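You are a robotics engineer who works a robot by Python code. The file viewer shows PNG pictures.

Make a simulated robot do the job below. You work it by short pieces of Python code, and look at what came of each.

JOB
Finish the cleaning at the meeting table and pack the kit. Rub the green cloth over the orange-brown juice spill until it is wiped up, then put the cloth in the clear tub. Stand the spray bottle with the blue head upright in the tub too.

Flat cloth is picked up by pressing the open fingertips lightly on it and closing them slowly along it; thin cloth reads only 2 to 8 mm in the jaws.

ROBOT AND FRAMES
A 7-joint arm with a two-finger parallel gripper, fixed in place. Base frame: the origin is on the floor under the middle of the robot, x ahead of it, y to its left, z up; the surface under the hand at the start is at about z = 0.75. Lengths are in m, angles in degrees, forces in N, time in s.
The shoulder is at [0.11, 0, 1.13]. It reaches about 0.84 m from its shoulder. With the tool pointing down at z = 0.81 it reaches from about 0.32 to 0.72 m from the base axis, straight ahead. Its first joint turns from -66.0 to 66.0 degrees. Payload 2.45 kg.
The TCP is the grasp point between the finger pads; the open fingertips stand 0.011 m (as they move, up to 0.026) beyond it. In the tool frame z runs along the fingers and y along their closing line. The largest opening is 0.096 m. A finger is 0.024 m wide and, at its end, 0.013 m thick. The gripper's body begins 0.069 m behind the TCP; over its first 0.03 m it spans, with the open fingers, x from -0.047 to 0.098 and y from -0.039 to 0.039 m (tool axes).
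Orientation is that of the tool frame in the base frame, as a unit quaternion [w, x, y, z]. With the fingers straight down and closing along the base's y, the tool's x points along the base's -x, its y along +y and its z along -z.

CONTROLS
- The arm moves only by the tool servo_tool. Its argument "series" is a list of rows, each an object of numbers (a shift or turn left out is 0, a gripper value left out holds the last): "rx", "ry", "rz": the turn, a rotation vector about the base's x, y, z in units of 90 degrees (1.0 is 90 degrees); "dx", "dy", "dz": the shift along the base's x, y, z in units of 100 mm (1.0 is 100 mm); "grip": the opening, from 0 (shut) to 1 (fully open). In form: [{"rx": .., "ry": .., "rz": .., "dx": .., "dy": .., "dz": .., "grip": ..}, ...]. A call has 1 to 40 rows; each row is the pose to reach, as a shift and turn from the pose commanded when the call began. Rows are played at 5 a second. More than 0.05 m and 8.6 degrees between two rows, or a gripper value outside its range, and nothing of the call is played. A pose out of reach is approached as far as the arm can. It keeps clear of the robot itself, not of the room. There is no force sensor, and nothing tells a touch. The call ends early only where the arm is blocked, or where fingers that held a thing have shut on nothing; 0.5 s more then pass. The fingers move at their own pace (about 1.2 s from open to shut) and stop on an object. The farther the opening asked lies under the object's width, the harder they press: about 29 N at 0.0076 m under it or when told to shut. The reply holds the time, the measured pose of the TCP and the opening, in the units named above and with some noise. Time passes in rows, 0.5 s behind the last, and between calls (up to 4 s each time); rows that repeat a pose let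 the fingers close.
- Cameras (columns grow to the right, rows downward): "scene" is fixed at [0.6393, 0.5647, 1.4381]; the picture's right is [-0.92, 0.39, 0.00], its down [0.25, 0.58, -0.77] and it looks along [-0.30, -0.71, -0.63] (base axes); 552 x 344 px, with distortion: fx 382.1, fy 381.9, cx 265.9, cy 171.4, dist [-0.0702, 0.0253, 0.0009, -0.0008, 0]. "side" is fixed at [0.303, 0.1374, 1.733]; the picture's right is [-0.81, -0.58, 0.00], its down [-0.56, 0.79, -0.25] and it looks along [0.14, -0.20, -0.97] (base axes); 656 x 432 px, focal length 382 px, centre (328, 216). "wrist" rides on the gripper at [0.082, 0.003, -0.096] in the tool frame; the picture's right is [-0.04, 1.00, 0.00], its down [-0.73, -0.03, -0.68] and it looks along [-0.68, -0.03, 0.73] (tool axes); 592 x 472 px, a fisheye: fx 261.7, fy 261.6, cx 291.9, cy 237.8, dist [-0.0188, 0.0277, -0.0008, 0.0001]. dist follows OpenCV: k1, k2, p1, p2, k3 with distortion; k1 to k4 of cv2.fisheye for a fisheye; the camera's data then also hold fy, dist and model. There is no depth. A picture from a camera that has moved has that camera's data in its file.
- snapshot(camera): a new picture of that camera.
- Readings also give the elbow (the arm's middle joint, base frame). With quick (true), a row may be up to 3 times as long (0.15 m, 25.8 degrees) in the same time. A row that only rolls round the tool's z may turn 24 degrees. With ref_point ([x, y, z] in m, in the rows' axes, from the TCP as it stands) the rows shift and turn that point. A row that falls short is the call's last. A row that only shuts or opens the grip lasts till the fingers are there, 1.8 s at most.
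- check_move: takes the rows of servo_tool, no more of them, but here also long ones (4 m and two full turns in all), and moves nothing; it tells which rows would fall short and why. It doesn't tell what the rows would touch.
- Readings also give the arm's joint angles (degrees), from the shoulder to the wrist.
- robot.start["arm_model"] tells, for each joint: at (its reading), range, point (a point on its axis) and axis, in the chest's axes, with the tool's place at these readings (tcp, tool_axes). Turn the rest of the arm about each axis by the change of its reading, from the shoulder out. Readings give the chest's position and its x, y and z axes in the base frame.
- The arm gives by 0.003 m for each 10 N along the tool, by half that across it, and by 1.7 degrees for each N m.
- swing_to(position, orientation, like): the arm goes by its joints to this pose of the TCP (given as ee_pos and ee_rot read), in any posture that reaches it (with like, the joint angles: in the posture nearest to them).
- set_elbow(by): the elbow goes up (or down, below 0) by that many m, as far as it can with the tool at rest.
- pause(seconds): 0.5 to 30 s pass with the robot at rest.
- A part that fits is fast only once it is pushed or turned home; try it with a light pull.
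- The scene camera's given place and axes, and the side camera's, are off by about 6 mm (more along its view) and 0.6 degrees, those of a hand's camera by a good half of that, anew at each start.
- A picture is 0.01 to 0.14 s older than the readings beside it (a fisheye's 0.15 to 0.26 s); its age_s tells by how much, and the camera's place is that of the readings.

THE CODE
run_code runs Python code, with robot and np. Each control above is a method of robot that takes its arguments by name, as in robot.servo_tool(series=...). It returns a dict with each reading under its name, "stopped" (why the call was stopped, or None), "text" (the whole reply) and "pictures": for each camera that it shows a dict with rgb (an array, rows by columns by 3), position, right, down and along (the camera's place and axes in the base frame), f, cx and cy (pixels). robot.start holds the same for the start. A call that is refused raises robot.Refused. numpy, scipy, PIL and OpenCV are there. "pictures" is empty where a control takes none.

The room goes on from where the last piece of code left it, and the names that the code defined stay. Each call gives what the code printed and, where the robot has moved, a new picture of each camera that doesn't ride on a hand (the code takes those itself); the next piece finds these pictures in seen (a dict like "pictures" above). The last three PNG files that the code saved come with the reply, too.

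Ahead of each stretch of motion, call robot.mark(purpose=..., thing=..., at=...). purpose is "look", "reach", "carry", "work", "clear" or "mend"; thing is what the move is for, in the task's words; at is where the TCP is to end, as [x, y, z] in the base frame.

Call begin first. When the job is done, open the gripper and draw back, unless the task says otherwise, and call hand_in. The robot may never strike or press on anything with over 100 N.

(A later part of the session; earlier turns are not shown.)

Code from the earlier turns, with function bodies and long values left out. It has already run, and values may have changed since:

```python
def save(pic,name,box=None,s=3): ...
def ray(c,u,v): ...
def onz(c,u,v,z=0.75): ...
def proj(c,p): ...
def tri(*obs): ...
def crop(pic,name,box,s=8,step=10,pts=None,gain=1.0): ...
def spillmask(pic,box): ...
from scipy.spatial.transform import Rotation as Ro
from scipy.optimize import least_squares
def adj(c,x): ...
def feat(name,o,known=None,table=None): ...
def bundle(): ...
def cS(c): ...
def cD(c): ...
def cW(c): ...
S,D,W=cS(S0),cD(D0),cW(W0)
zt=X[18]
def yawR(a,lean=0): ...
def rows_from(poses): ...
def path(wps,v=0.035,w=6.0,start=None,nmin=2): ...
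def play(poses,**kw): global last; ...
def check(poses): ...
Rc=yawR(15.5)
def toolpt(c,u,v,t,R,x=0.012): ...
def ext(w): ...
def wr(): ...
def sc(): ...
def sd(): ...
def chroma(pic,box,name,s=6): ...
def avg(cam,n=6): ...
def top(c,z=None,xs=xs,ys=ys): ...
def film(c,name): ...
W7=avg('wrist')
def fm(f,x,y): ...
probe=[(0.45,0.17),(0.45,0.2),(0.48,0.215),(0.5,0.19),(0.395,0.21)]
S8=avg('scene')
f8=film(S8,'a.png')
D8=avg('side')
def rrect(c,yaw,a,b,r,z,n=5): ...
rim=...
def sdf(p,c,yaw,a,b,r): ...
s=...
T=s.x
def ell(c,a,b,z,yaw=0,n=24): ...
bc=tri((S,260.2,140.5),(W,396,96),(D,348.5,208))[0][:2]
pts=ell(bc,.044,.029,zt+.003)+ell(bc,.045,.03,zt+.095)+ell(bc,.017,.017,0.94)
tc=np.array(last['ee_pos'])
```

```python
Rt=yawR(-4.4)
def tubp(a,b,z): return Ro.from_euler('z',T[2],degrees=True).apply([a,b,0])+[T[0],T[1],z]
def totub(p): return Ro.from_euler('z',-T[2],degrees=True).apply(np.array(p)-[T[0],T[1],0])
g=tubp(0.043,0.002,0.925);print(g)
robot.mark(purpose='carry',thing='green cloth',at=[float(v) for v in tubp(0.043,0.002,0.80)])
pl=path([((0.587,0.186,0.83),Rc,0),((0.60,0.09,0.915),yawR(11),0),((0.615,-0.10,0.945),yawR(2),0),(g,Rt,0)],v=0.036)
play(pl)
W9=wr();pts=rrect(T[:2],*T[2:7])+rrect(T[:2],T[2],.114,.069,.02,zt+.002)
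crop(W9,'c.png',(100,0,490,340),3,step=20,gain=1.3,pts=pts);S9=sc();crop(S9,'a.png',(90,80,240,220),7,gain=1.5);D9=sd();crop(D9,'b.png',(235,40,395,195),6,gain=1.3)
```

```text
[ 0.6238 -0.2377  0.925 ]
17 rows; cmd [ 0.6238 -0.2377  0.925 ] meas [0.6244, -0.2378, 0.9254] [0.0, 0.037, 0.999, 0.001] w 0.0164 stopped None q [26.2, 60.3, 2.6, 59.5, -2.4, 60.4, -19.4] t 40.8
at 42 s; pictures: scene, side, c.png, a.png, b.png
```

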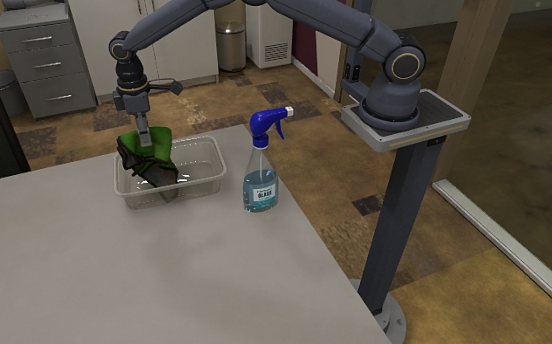

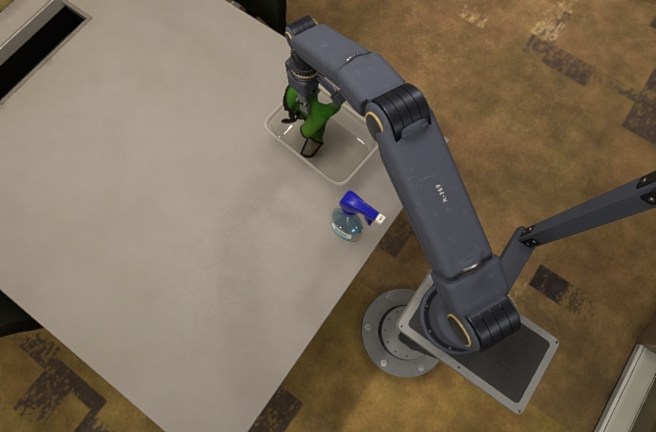

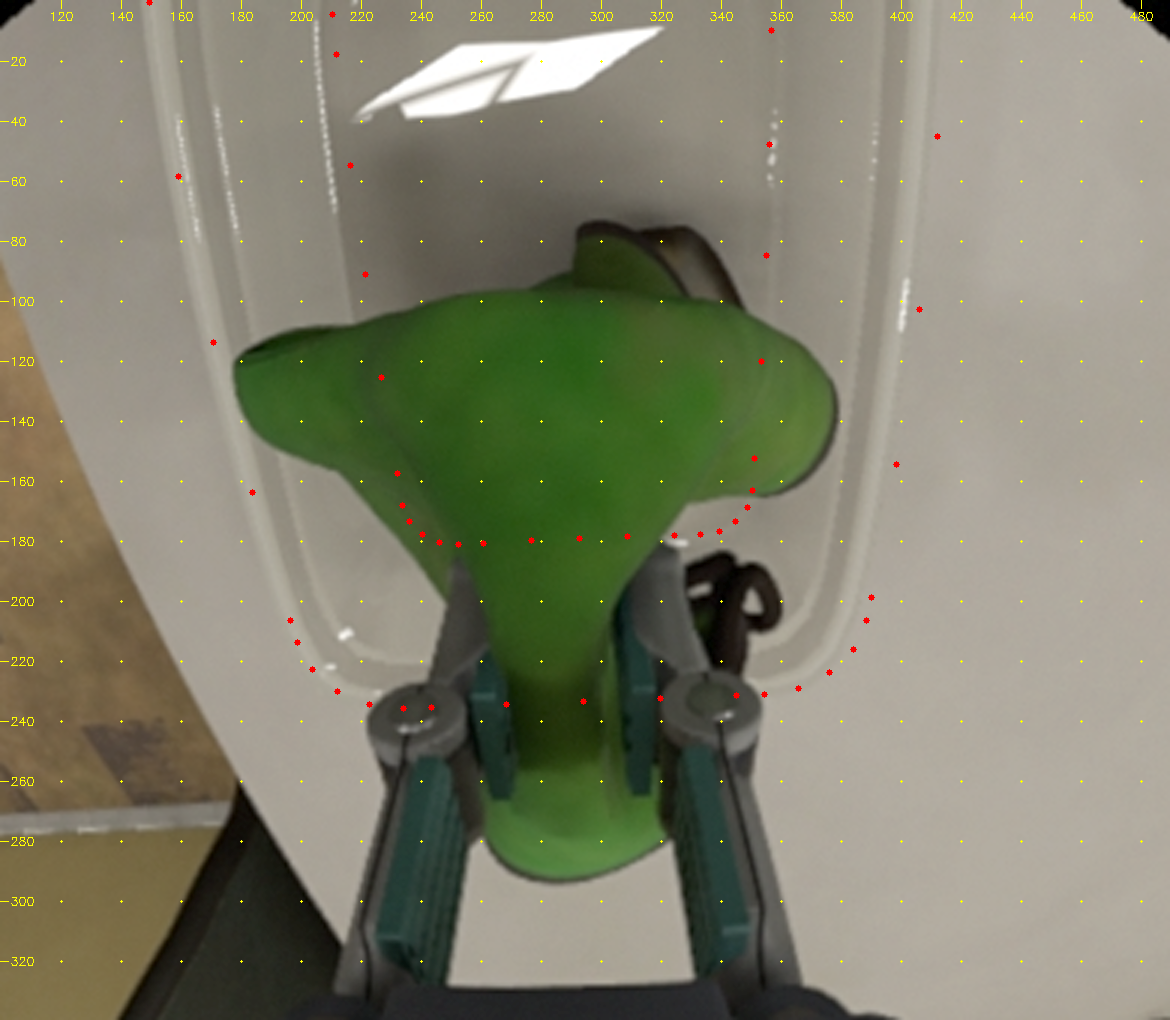

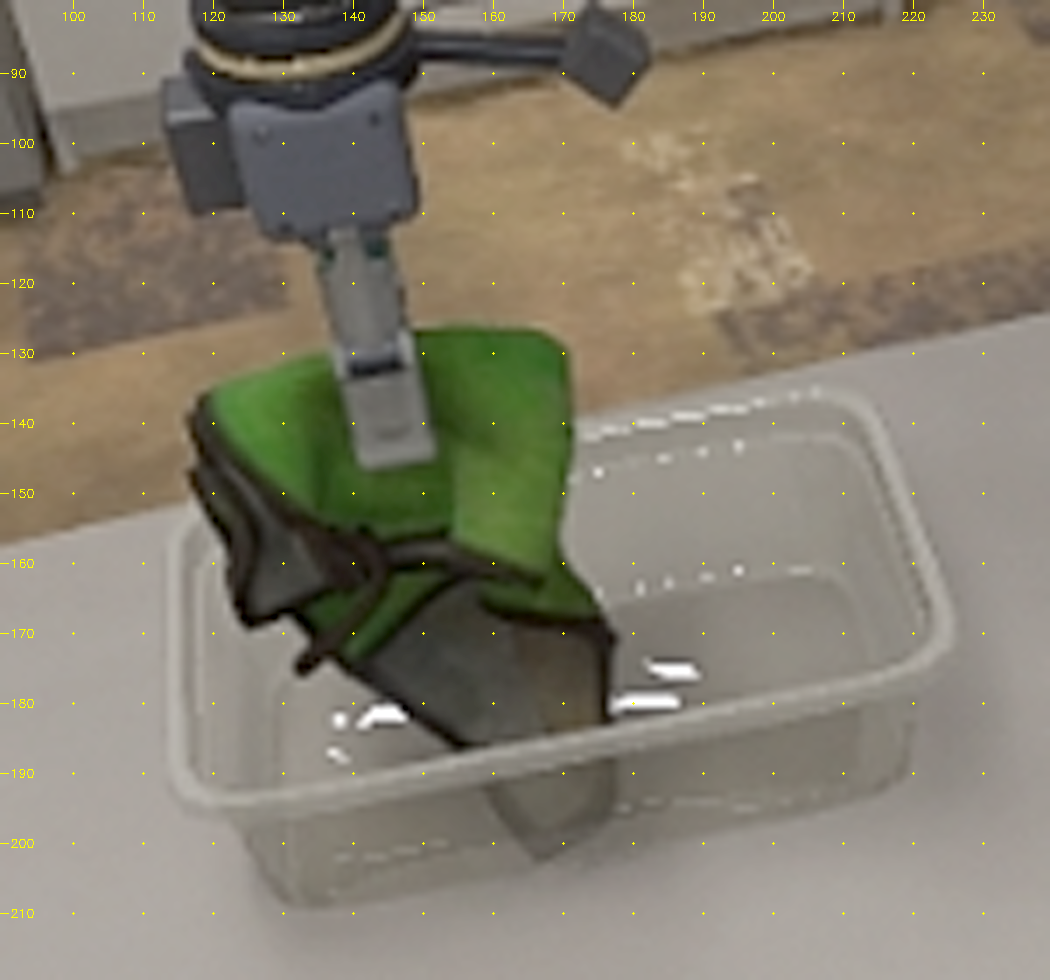

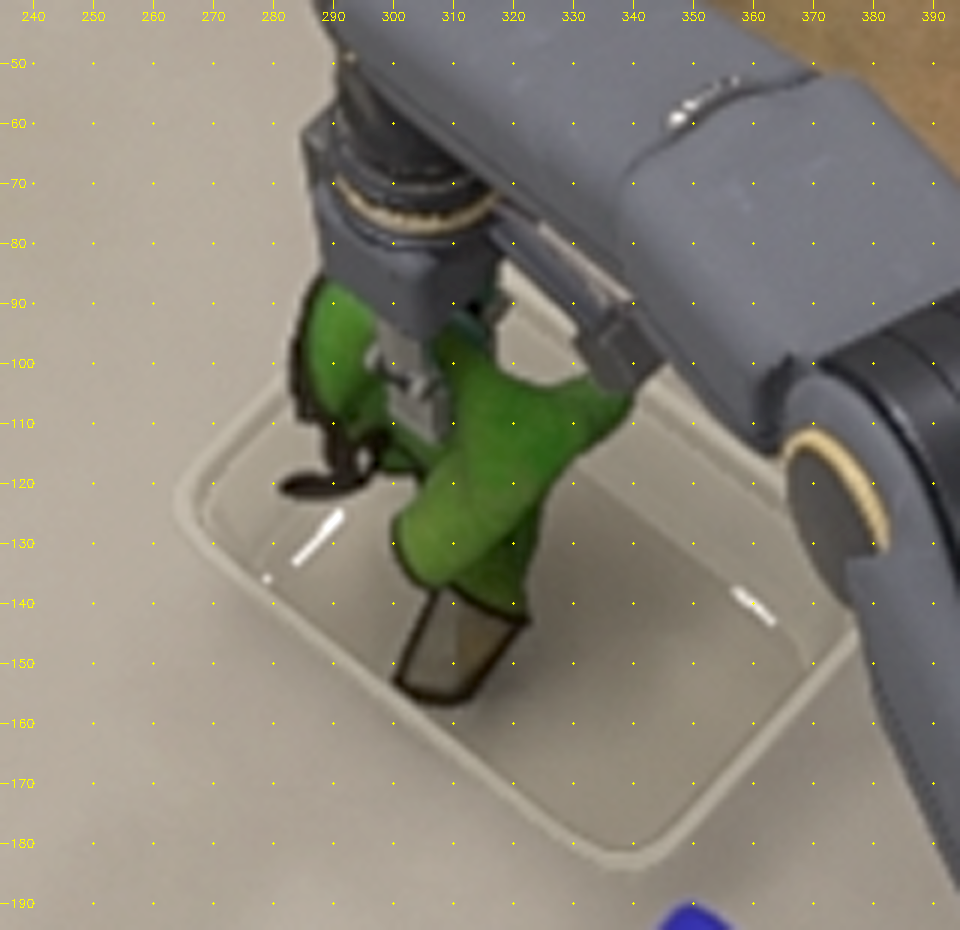

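```python
for n,o in dict(tip=((S9,167,202),(D9,301,153.5)),tip2=((S9,177,196),(D9,312,156)),corner=((S9,176.5,170),(D9,322,143),(W9,295,75)),loop=((S9,133,175),(D9,282,121),(W9,357,205)),nearR=((S9,167,162),(D9,306,137)),fartop=((S9,118.5,137),(D9,288,87),(W9,287,292)),nearL=((S9,169,129),(D9,340,104),(W9,180,120))).items():
    p,e=tri(*o);print(n,totub(p),e)
S10=sc();D10=sd();crop(S10,'a.png',(90,80,240,220),7,gain=1.8);crop(D10,'b.png',(235,40,395,195),6,gain=1.5)
f=film(avg('scene'),'c.png');print([fm(f,*p) for p in probe])
check([(tubp(0.085,-0.005,0.925),Rt,0),(tubp(0.085,-0.005,0.89),Rt,0),(tubp(0.05,0,0.80),Rt,0)])
```

```text
tip [0.0236 0.0647 0.7499] [0.0019, 0.0019]
tip2 [-0.0042  0.0508  0.7504] [0.0017, 0.0017]
corner [-0.0159  0.0128  0.801 ] [0.003, 0.0077, 0.0057]
loop [0.0858 0.0559 0.8481] [0.0008, 0.0016, 0.0012]
nearR [0.0025 0.0591 0.8711] [0.0011, 0.0011]
fartop [ 0.1015 -0.0002  0.9222] [0.0024, 0.0059, 0.0043]
nearL [-0.0135 -0.0536  0.8925] [0.0066, 0.0035, 0.0036]
[0.0008, 0.0061, 0.0195, 0.0171, 0.005]
every row is in reach
at 42 s; pictures: scene, side, a.png, b.png, c.png
```

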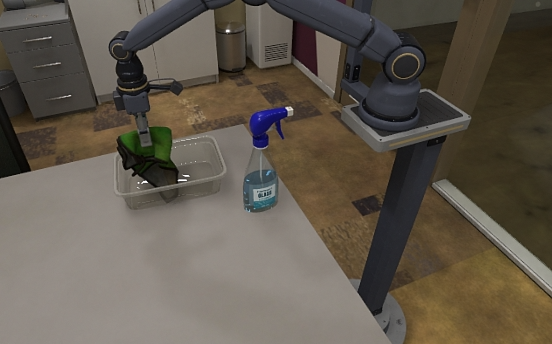

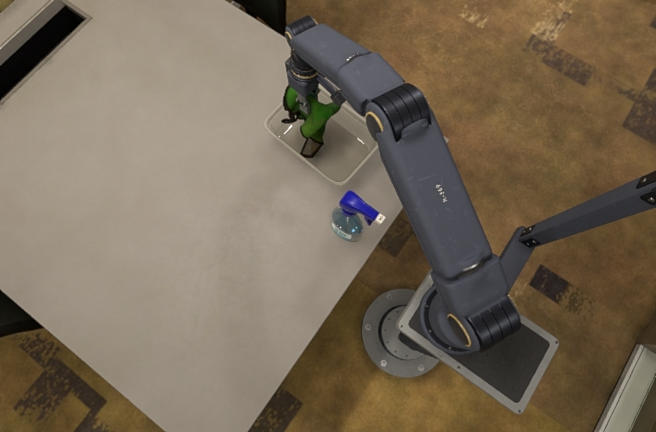

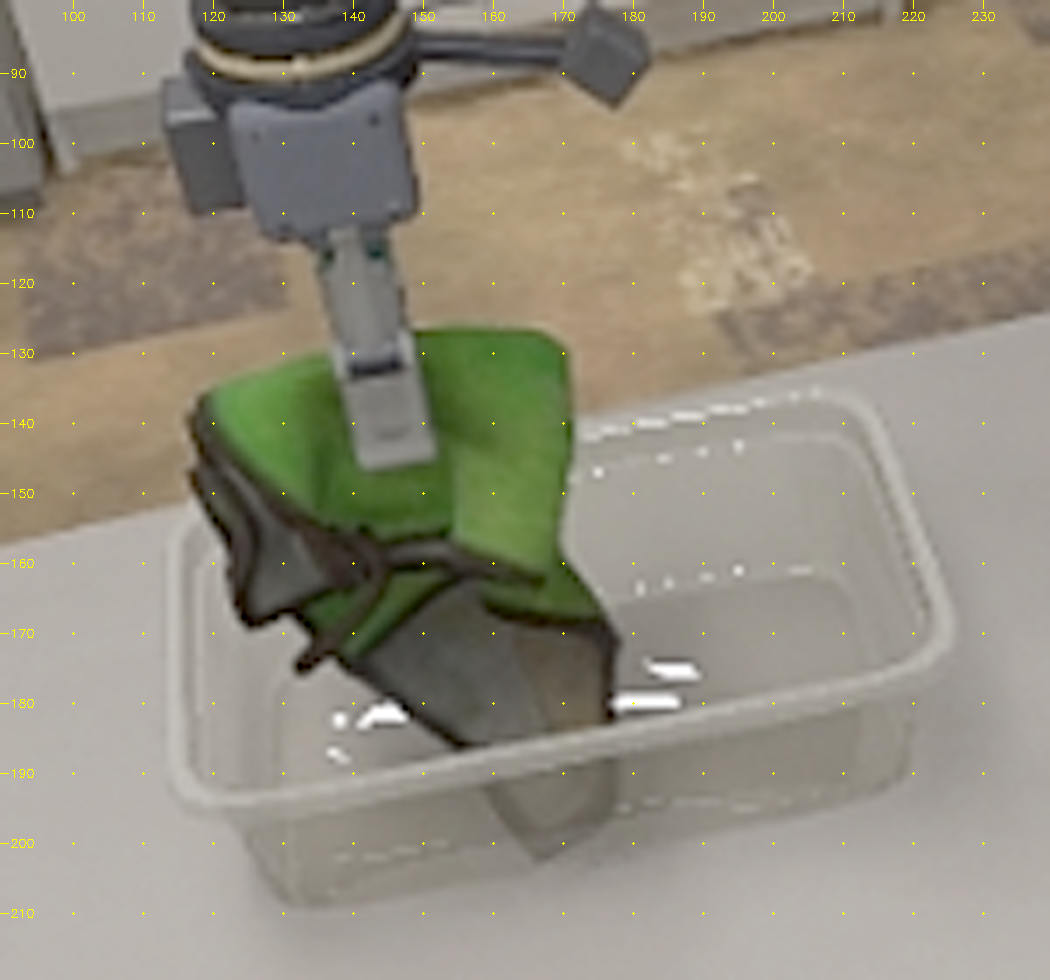

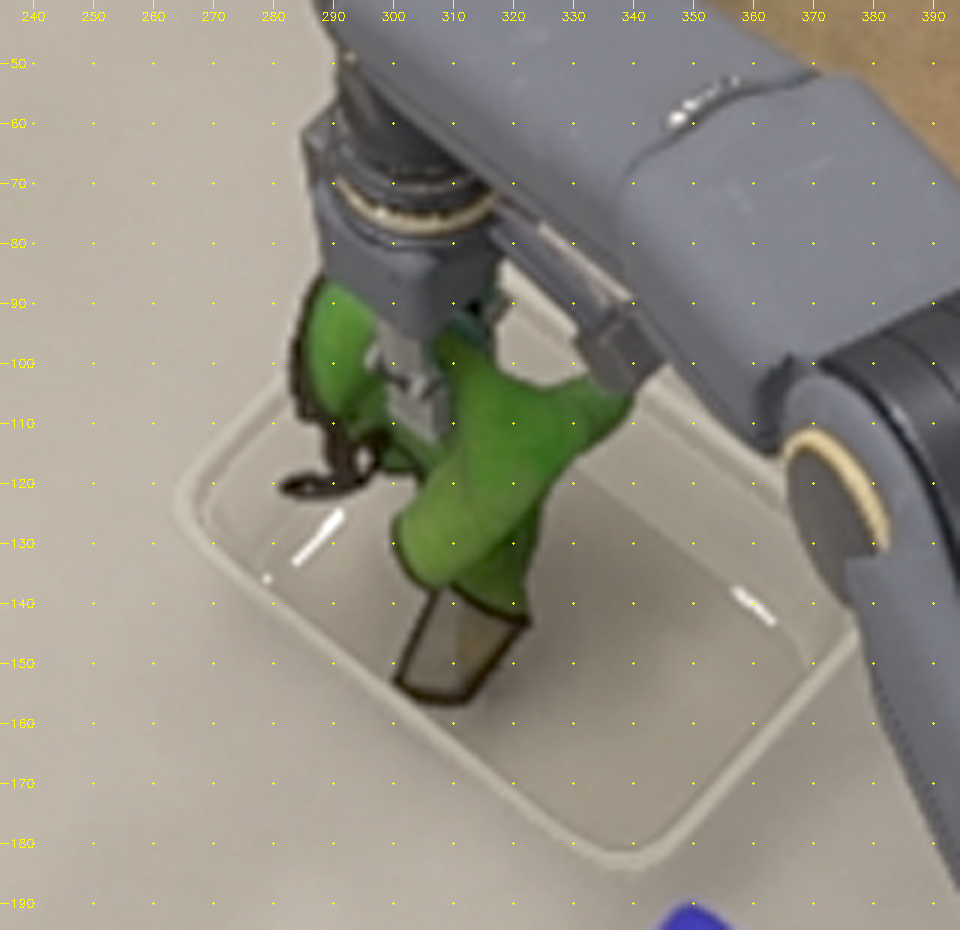

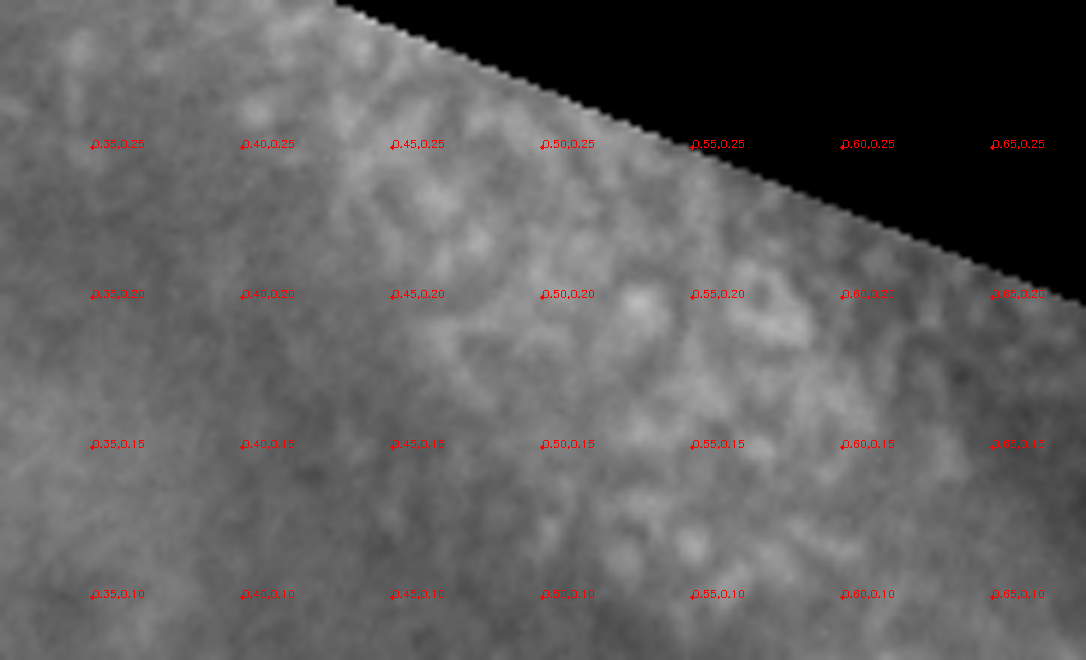

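```python
robot.mark(purpose='carry',thing='green cloth',at=[float(v) for v in tubp(0.06,-0.002,0.84)])
play(path([(tubp(0.074,0,0.922),Rt,0),(tubp(0.068,-0.002,0.89),Rt,0),(tubp(0.06,-0.002,0.84),Rt,0)],v=0.016))
def views(pts=None):
    global Wn,Sn,Dn
    Wn=wr();crop(Wn,'c.png',(100,0,490,340),3,step=20,gain=1.3,pts=pts);Sn=sc();crop(Sn,'a.png',(90,100,240,220),7,gain=1.5,pts=pts);Dn=sd();crop(Dn,'b.png',(245,60,395,195),6,gain=1.3,pts=pts)
views()
```

```text
10 rows; cmd [ 0.6404 -0.243   0.84  ] meas [0.6393, -0.2439, 0.8408] [0.0, 0.037, 0.999, 0.001] w 0.0164 stopped None q [25.6, 73.7, 2.3, 48.8, -2.5, 57.6, -19.3] t 44.3
at 45 s; pictures: scene, side, c.png, a.png, b.png
```

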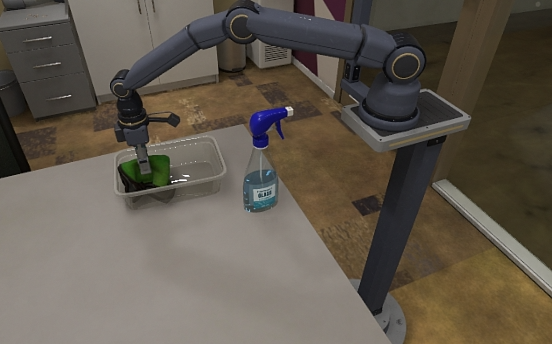

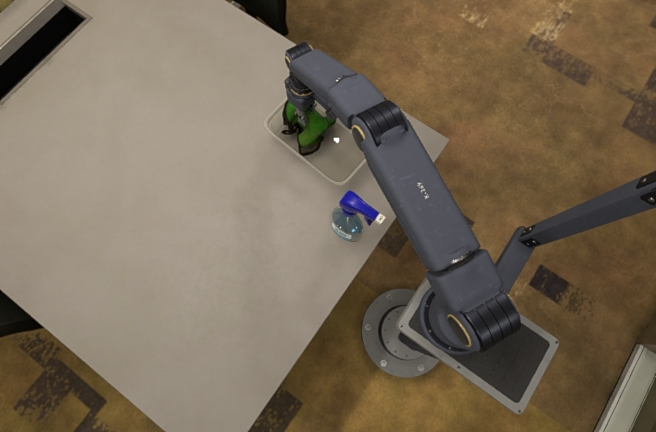

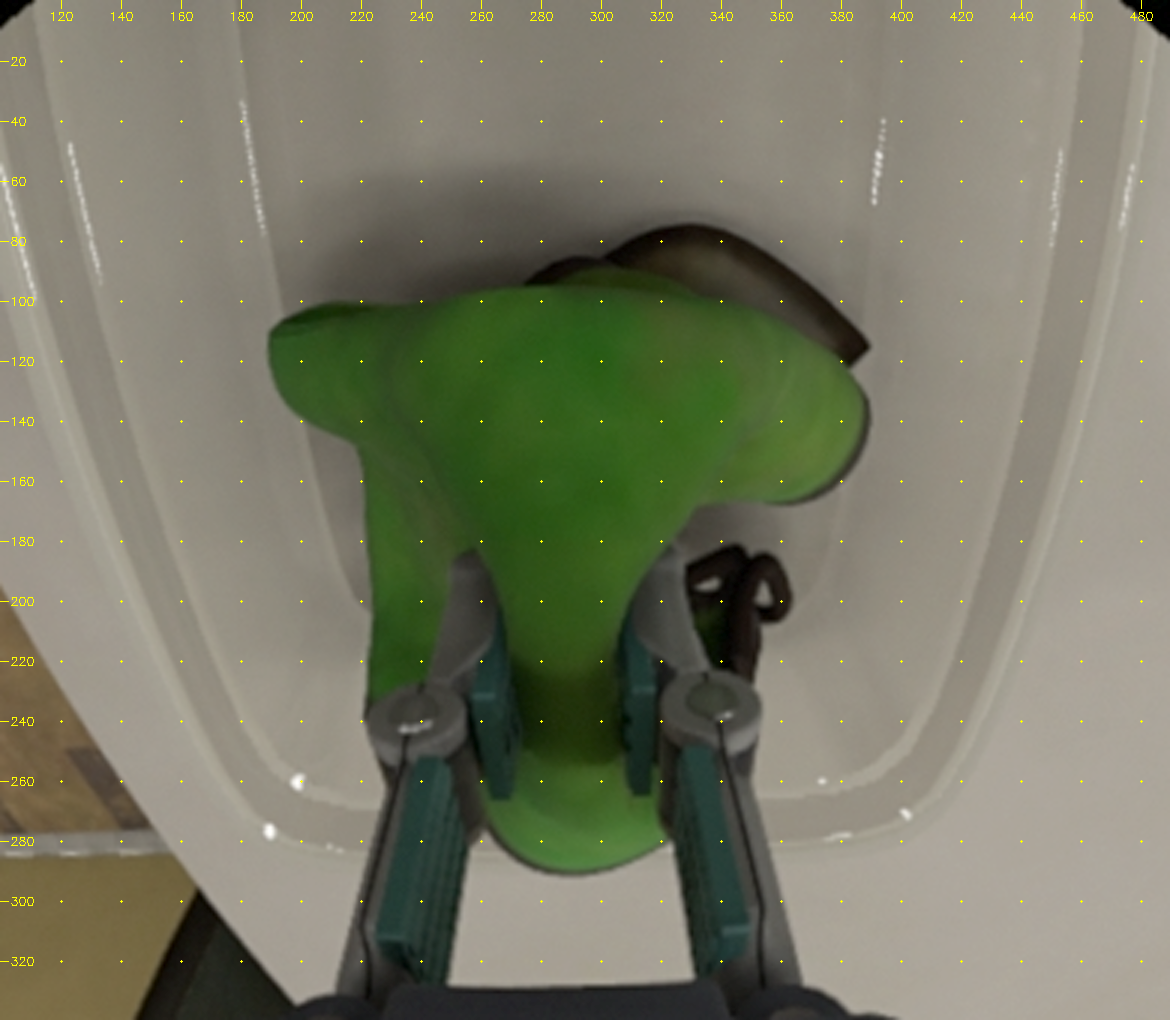

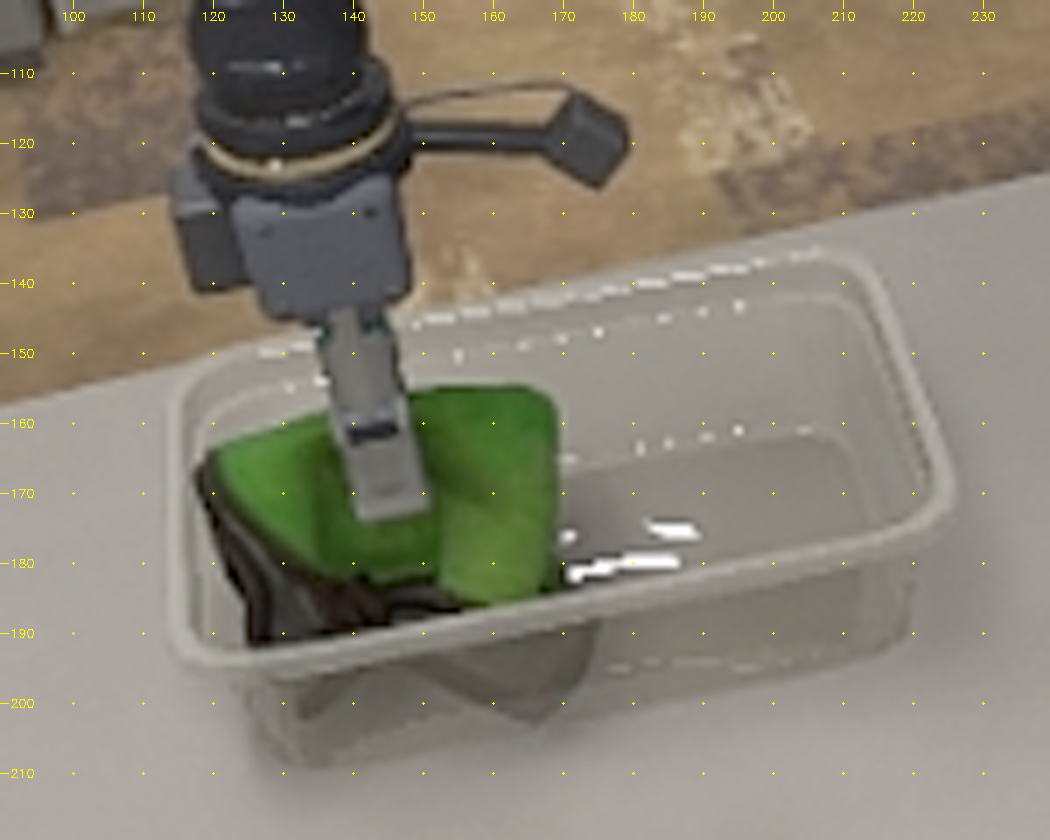

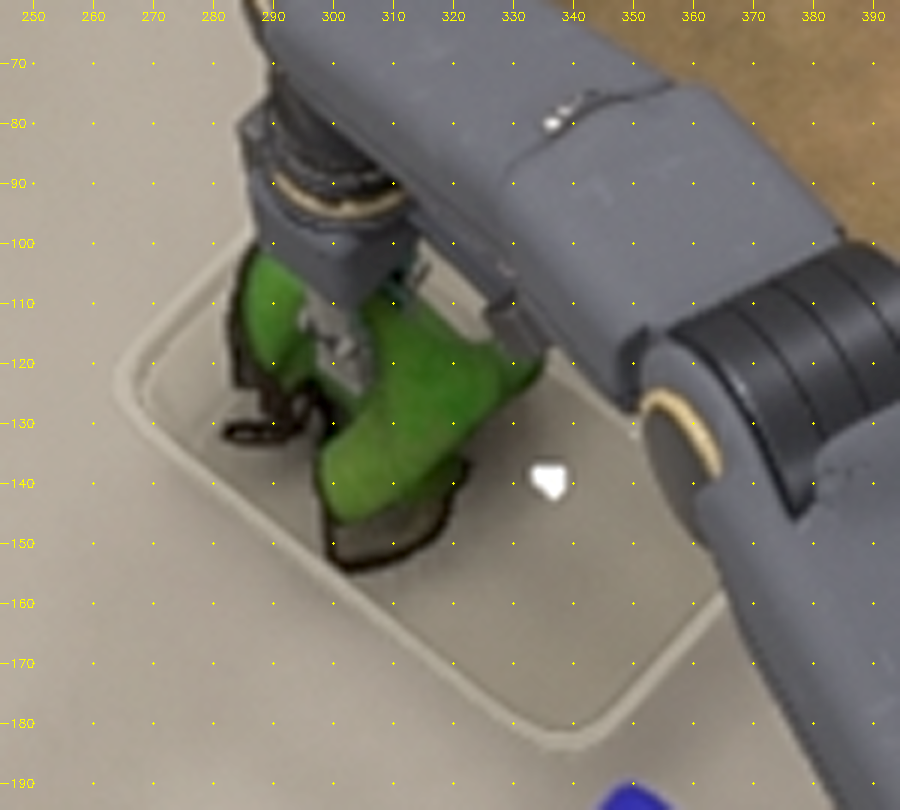

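```python
g=tubp(0.056,0.0,0.811)
robot.mark(purpose='carry',thing='green cloth',at=[float(v) for v in g])
play(path([(g,Rt,0)],v=0.014))
g2=tubp(0.05,0.003,0.92)
robot.mark(purpose='clear',thing='green cloth',at=[float(v) for v in g2])
play([(g,Rt,0.55)]+path([(g+[0,0,0.04],Rt,0.65),(g2,Rt,0.72)],v=0.03,start=(g,Rt,0.55)))
views()
```

```text
5 rows; cmd [ 0.6366 -0.2407  0.811 ] meas [0.6361, -0.2414, 0.8125] [0.0, 0.037, 0.999, 0.001] w 0.0164 stopped None q [25.5, 76.6, 2.2, 48.5, -2.5, 55.0, -19.3] t 46.4
7 rows; cmd [ 0.6309 -0.2373  0.92  ] meas [0.6297, -0.2361, 0.9209] [0.001, 0.037, 0.999, 0.0] w 0.0676 stopped None q [25.5, 62.0, 2.3, 56.9, -2.3, 61.1, -19.1] t 48.8
at 49 s; pictures: scene, side, c.png, a.png, b.png
```

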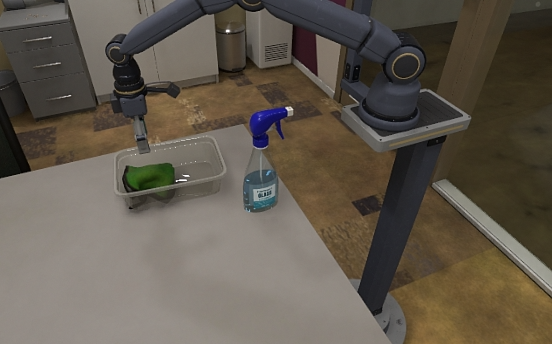

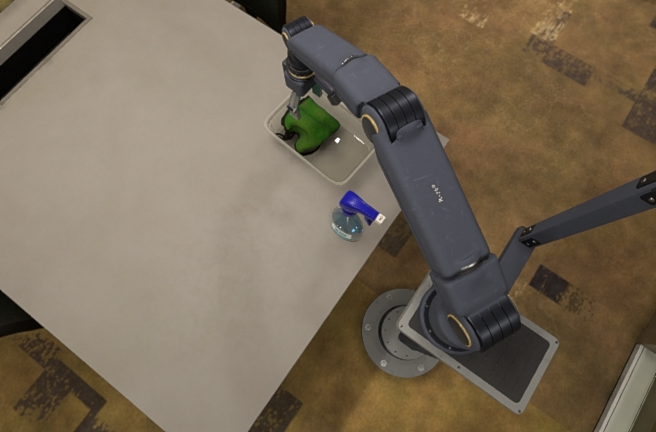

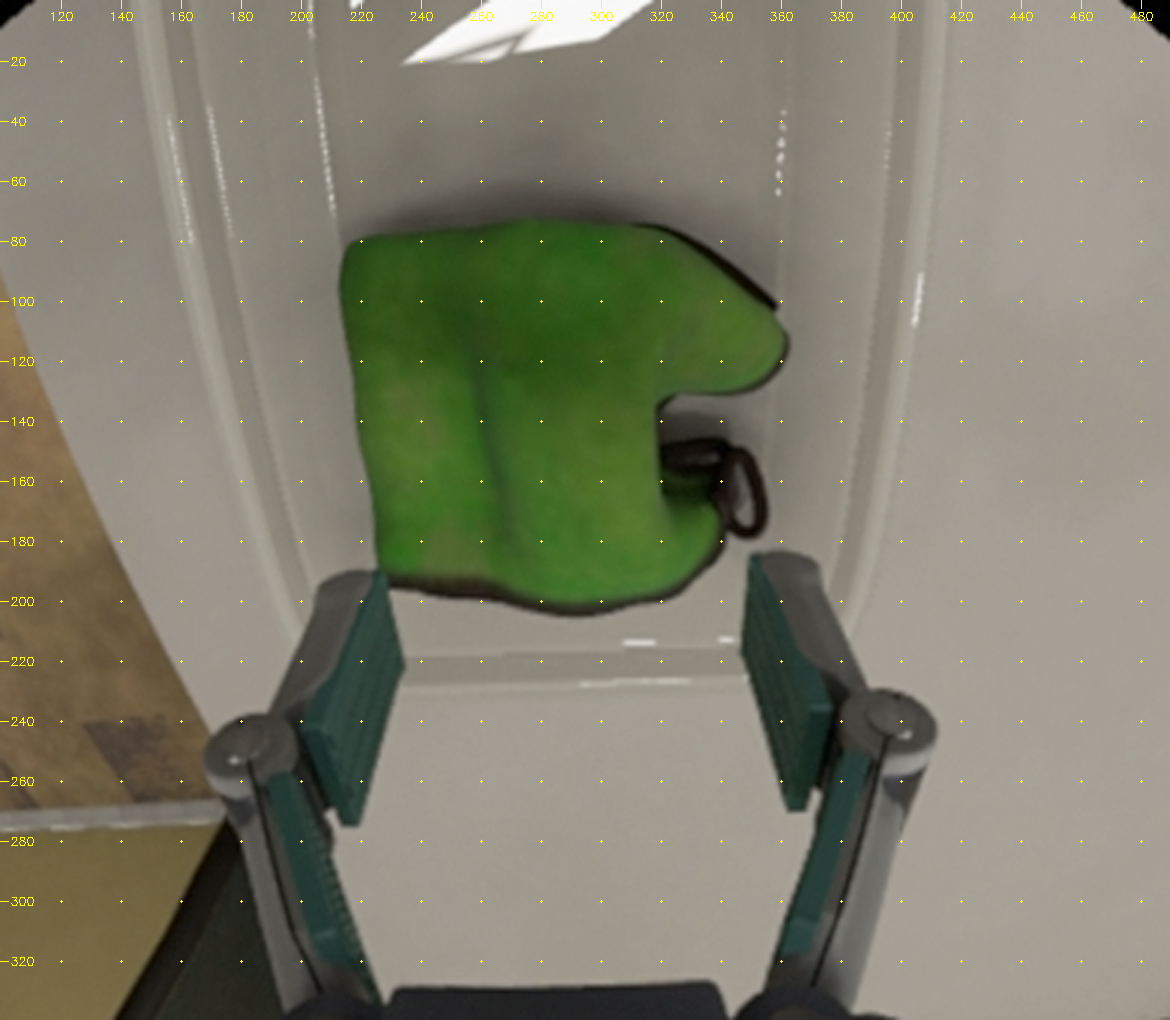

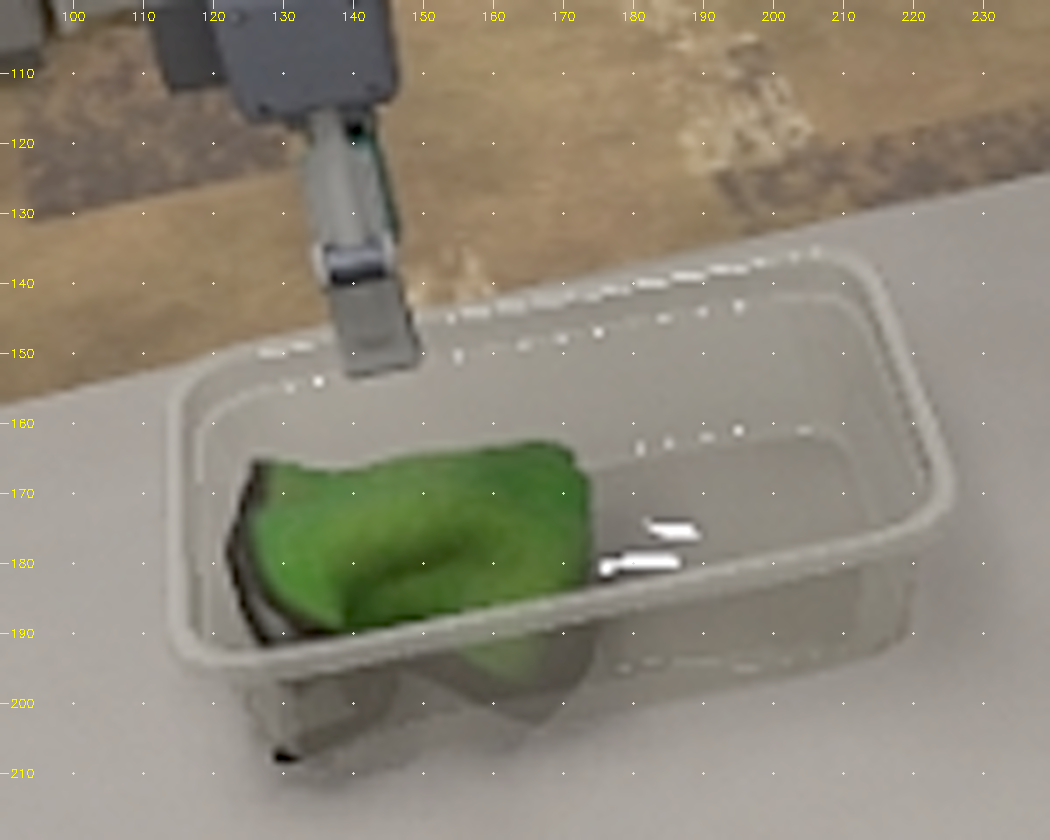

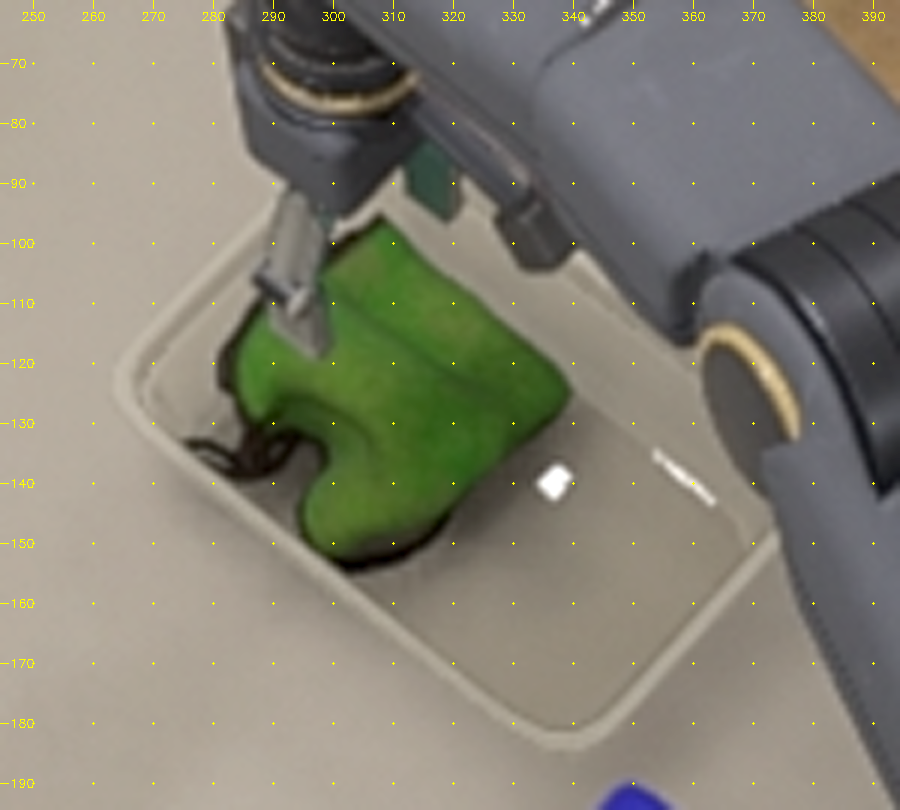

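```python
Wt=Wn;St=Sn;Dt=Dn
print([totub(onz(Wt,u,v,z)) for u,v,z in [(218,79,.775),(280,73,.78),(320,75,.755)]])
Rb=yawR(0.5)
pl=path([((0.57,-0.20,1.02),yawR(-3),None),((0.47,-0.125,1.072),yawR(-1),None),((0.392,-0.0718,1.068),Rb,None)],v=0.04)
check(pl+[((0.392,-0.072,0.995),Rb,.7),((0.392,-0.072,1.105),Rb,.7),(tubp(-0.06,0,1.105),yawR(-94),.7),(tubp(-0.06,0,0.997),yawR(-94),.7)])
robot.mark(purpose='reach',thing='spray bottle with the blue head',at=[0.392,-0.072,0.995])
play(pl)
Wb=wr();Sb=sc();Db=sd()
tb=np.array(last['ee_pos']);w=last['gripper_width']
fp=[tb+Rb.apply([sx*.012,sy*w/2,ext(w)]) for sx in(-1,1) for sy in(-1,1)]
ax=[(0.392,-0.0718,z) for z in (0.75,0.94,1.018)]+[(0.3245,-0.0721,1.0171)]
crop(Wb,'c.png',(150,0,430,330),4,step=20,gain=1.4,pts=fp+ax);crop(Sb,'a.png',(210,20,320,160),8,gain=1.4,pts=fp+ax)
```

```text
[array([-0.0095, -0.0595,  0.775 ]), array([-0.0095, -0.0026,  0.78  ]), array([-0.0034,  0.0347,  0.755 ])]
every row is in reach
11 rows; cmd [ 0.392  -0.0718  1.068 ] meas [0.3902, -0.0708, 1.0683] [-0.002, -0.003, 1.0, -0.002] w 0.0676 stopped None q [19.8, 2.5, 5.9, 126.6, -0.6, 51.0, -14.0] t 53.9
at 54 s; pictures: scene, side, c.png, a.png
```

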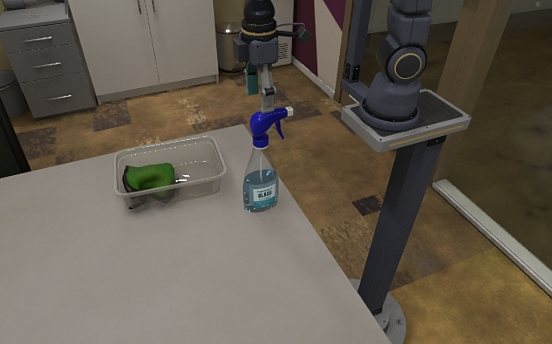

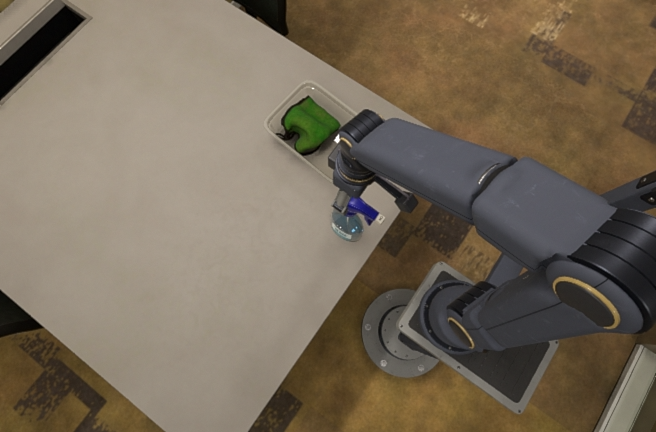

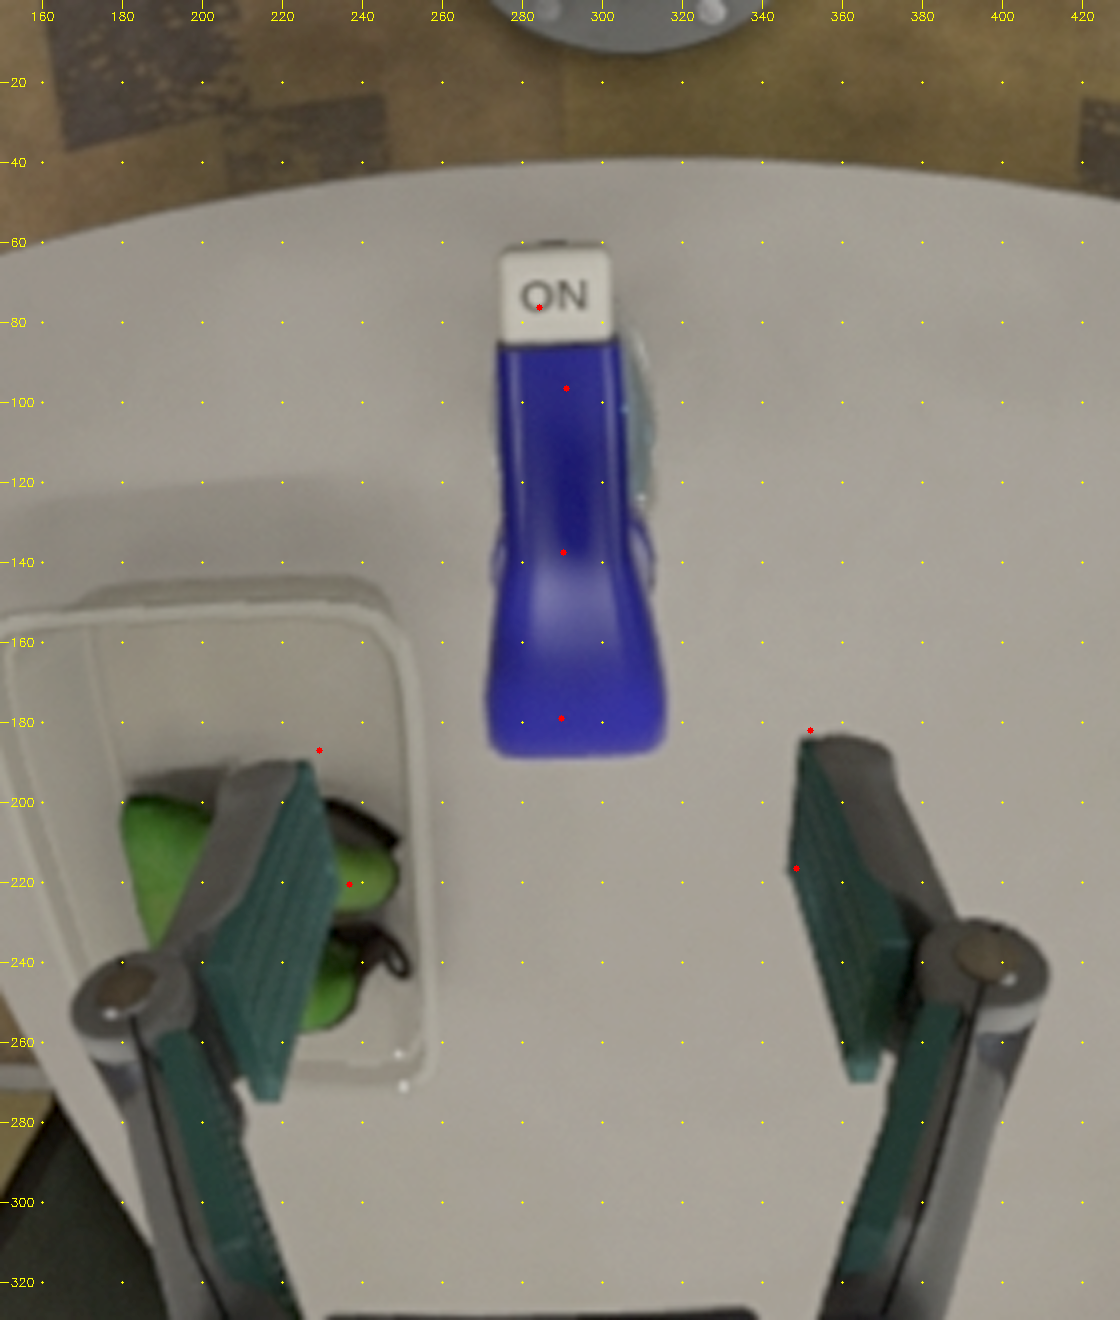

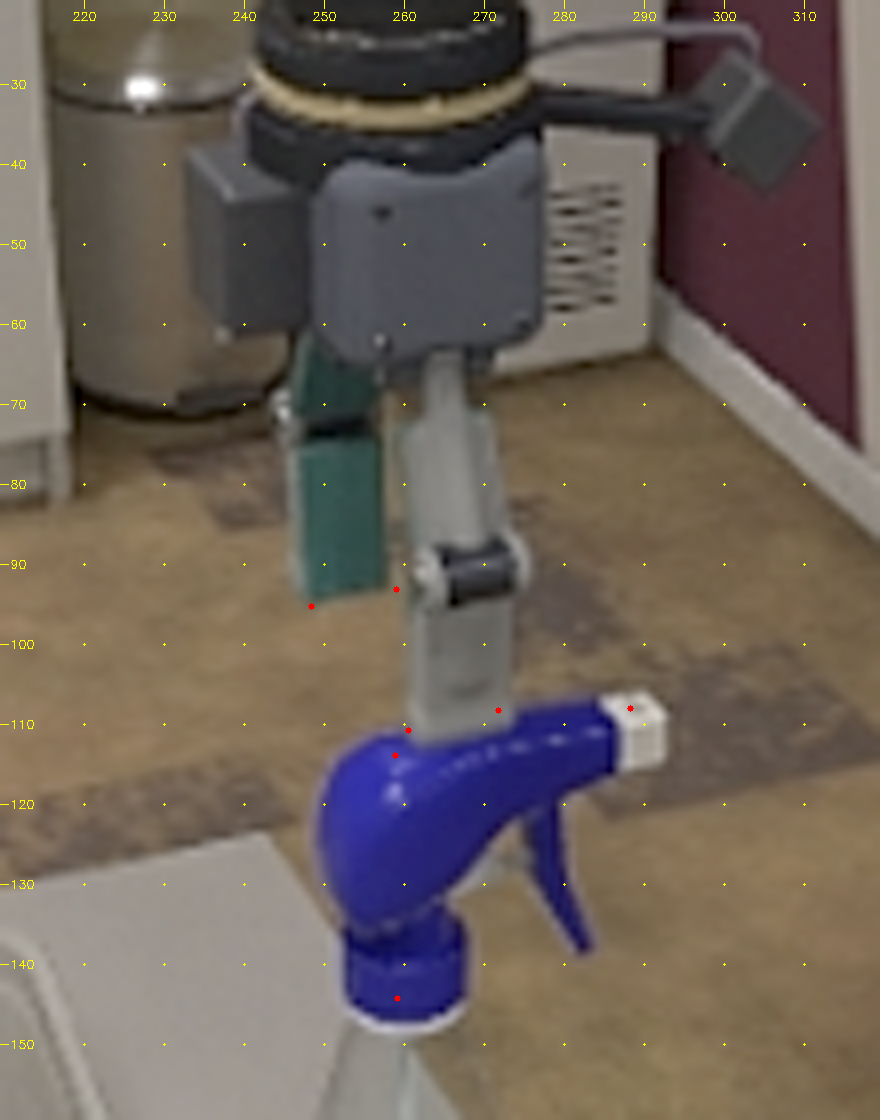

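```python
print(onz(Wb,288.3,73,1.017),onz(Wb,293.5,175,1.008),onz(Wb,292.7,141,0.955),onz(Wb,271,175,1.005),onz(Wb,316,175,1.005))
gb=np.array([0.3915,-0.0692,0.993])
play(path([((0.3918,-0.0695,1.045),Rb,0.68),(gb,Rb,0.6)],v=0.022))
Wb=wr();Sb=sc();Db=sd()
crop(Wb,'c.png',(150,20,430,350),4,step=20,gain=1.4);crop(Sb,'a.png',(210,40,320,180),8,gain=1.4)
```

```text
[ 0.3226 -0.0699  1.017 ] [ 0.3944 -0.0695  1.008 ] [ 0.3895 -0.0698  0.955 ] [ 0.3954 -0.0856  1.005 ] [ 0.3965 -0.0536  1.005 ]
6 rows; cmd [ 0.3915 -0.0692  0.993 ] meas [0.3903, -0.0695, 0.9941] [0.001, -0.004, 1.0, -0.001] w 0.0586 stopped None q [18.7, 12.4, 5.6, 132.9, -2.5, 34.7, -11.7] t 55.5
at 55 s; pictures: scene, side, c.png, a.png
```

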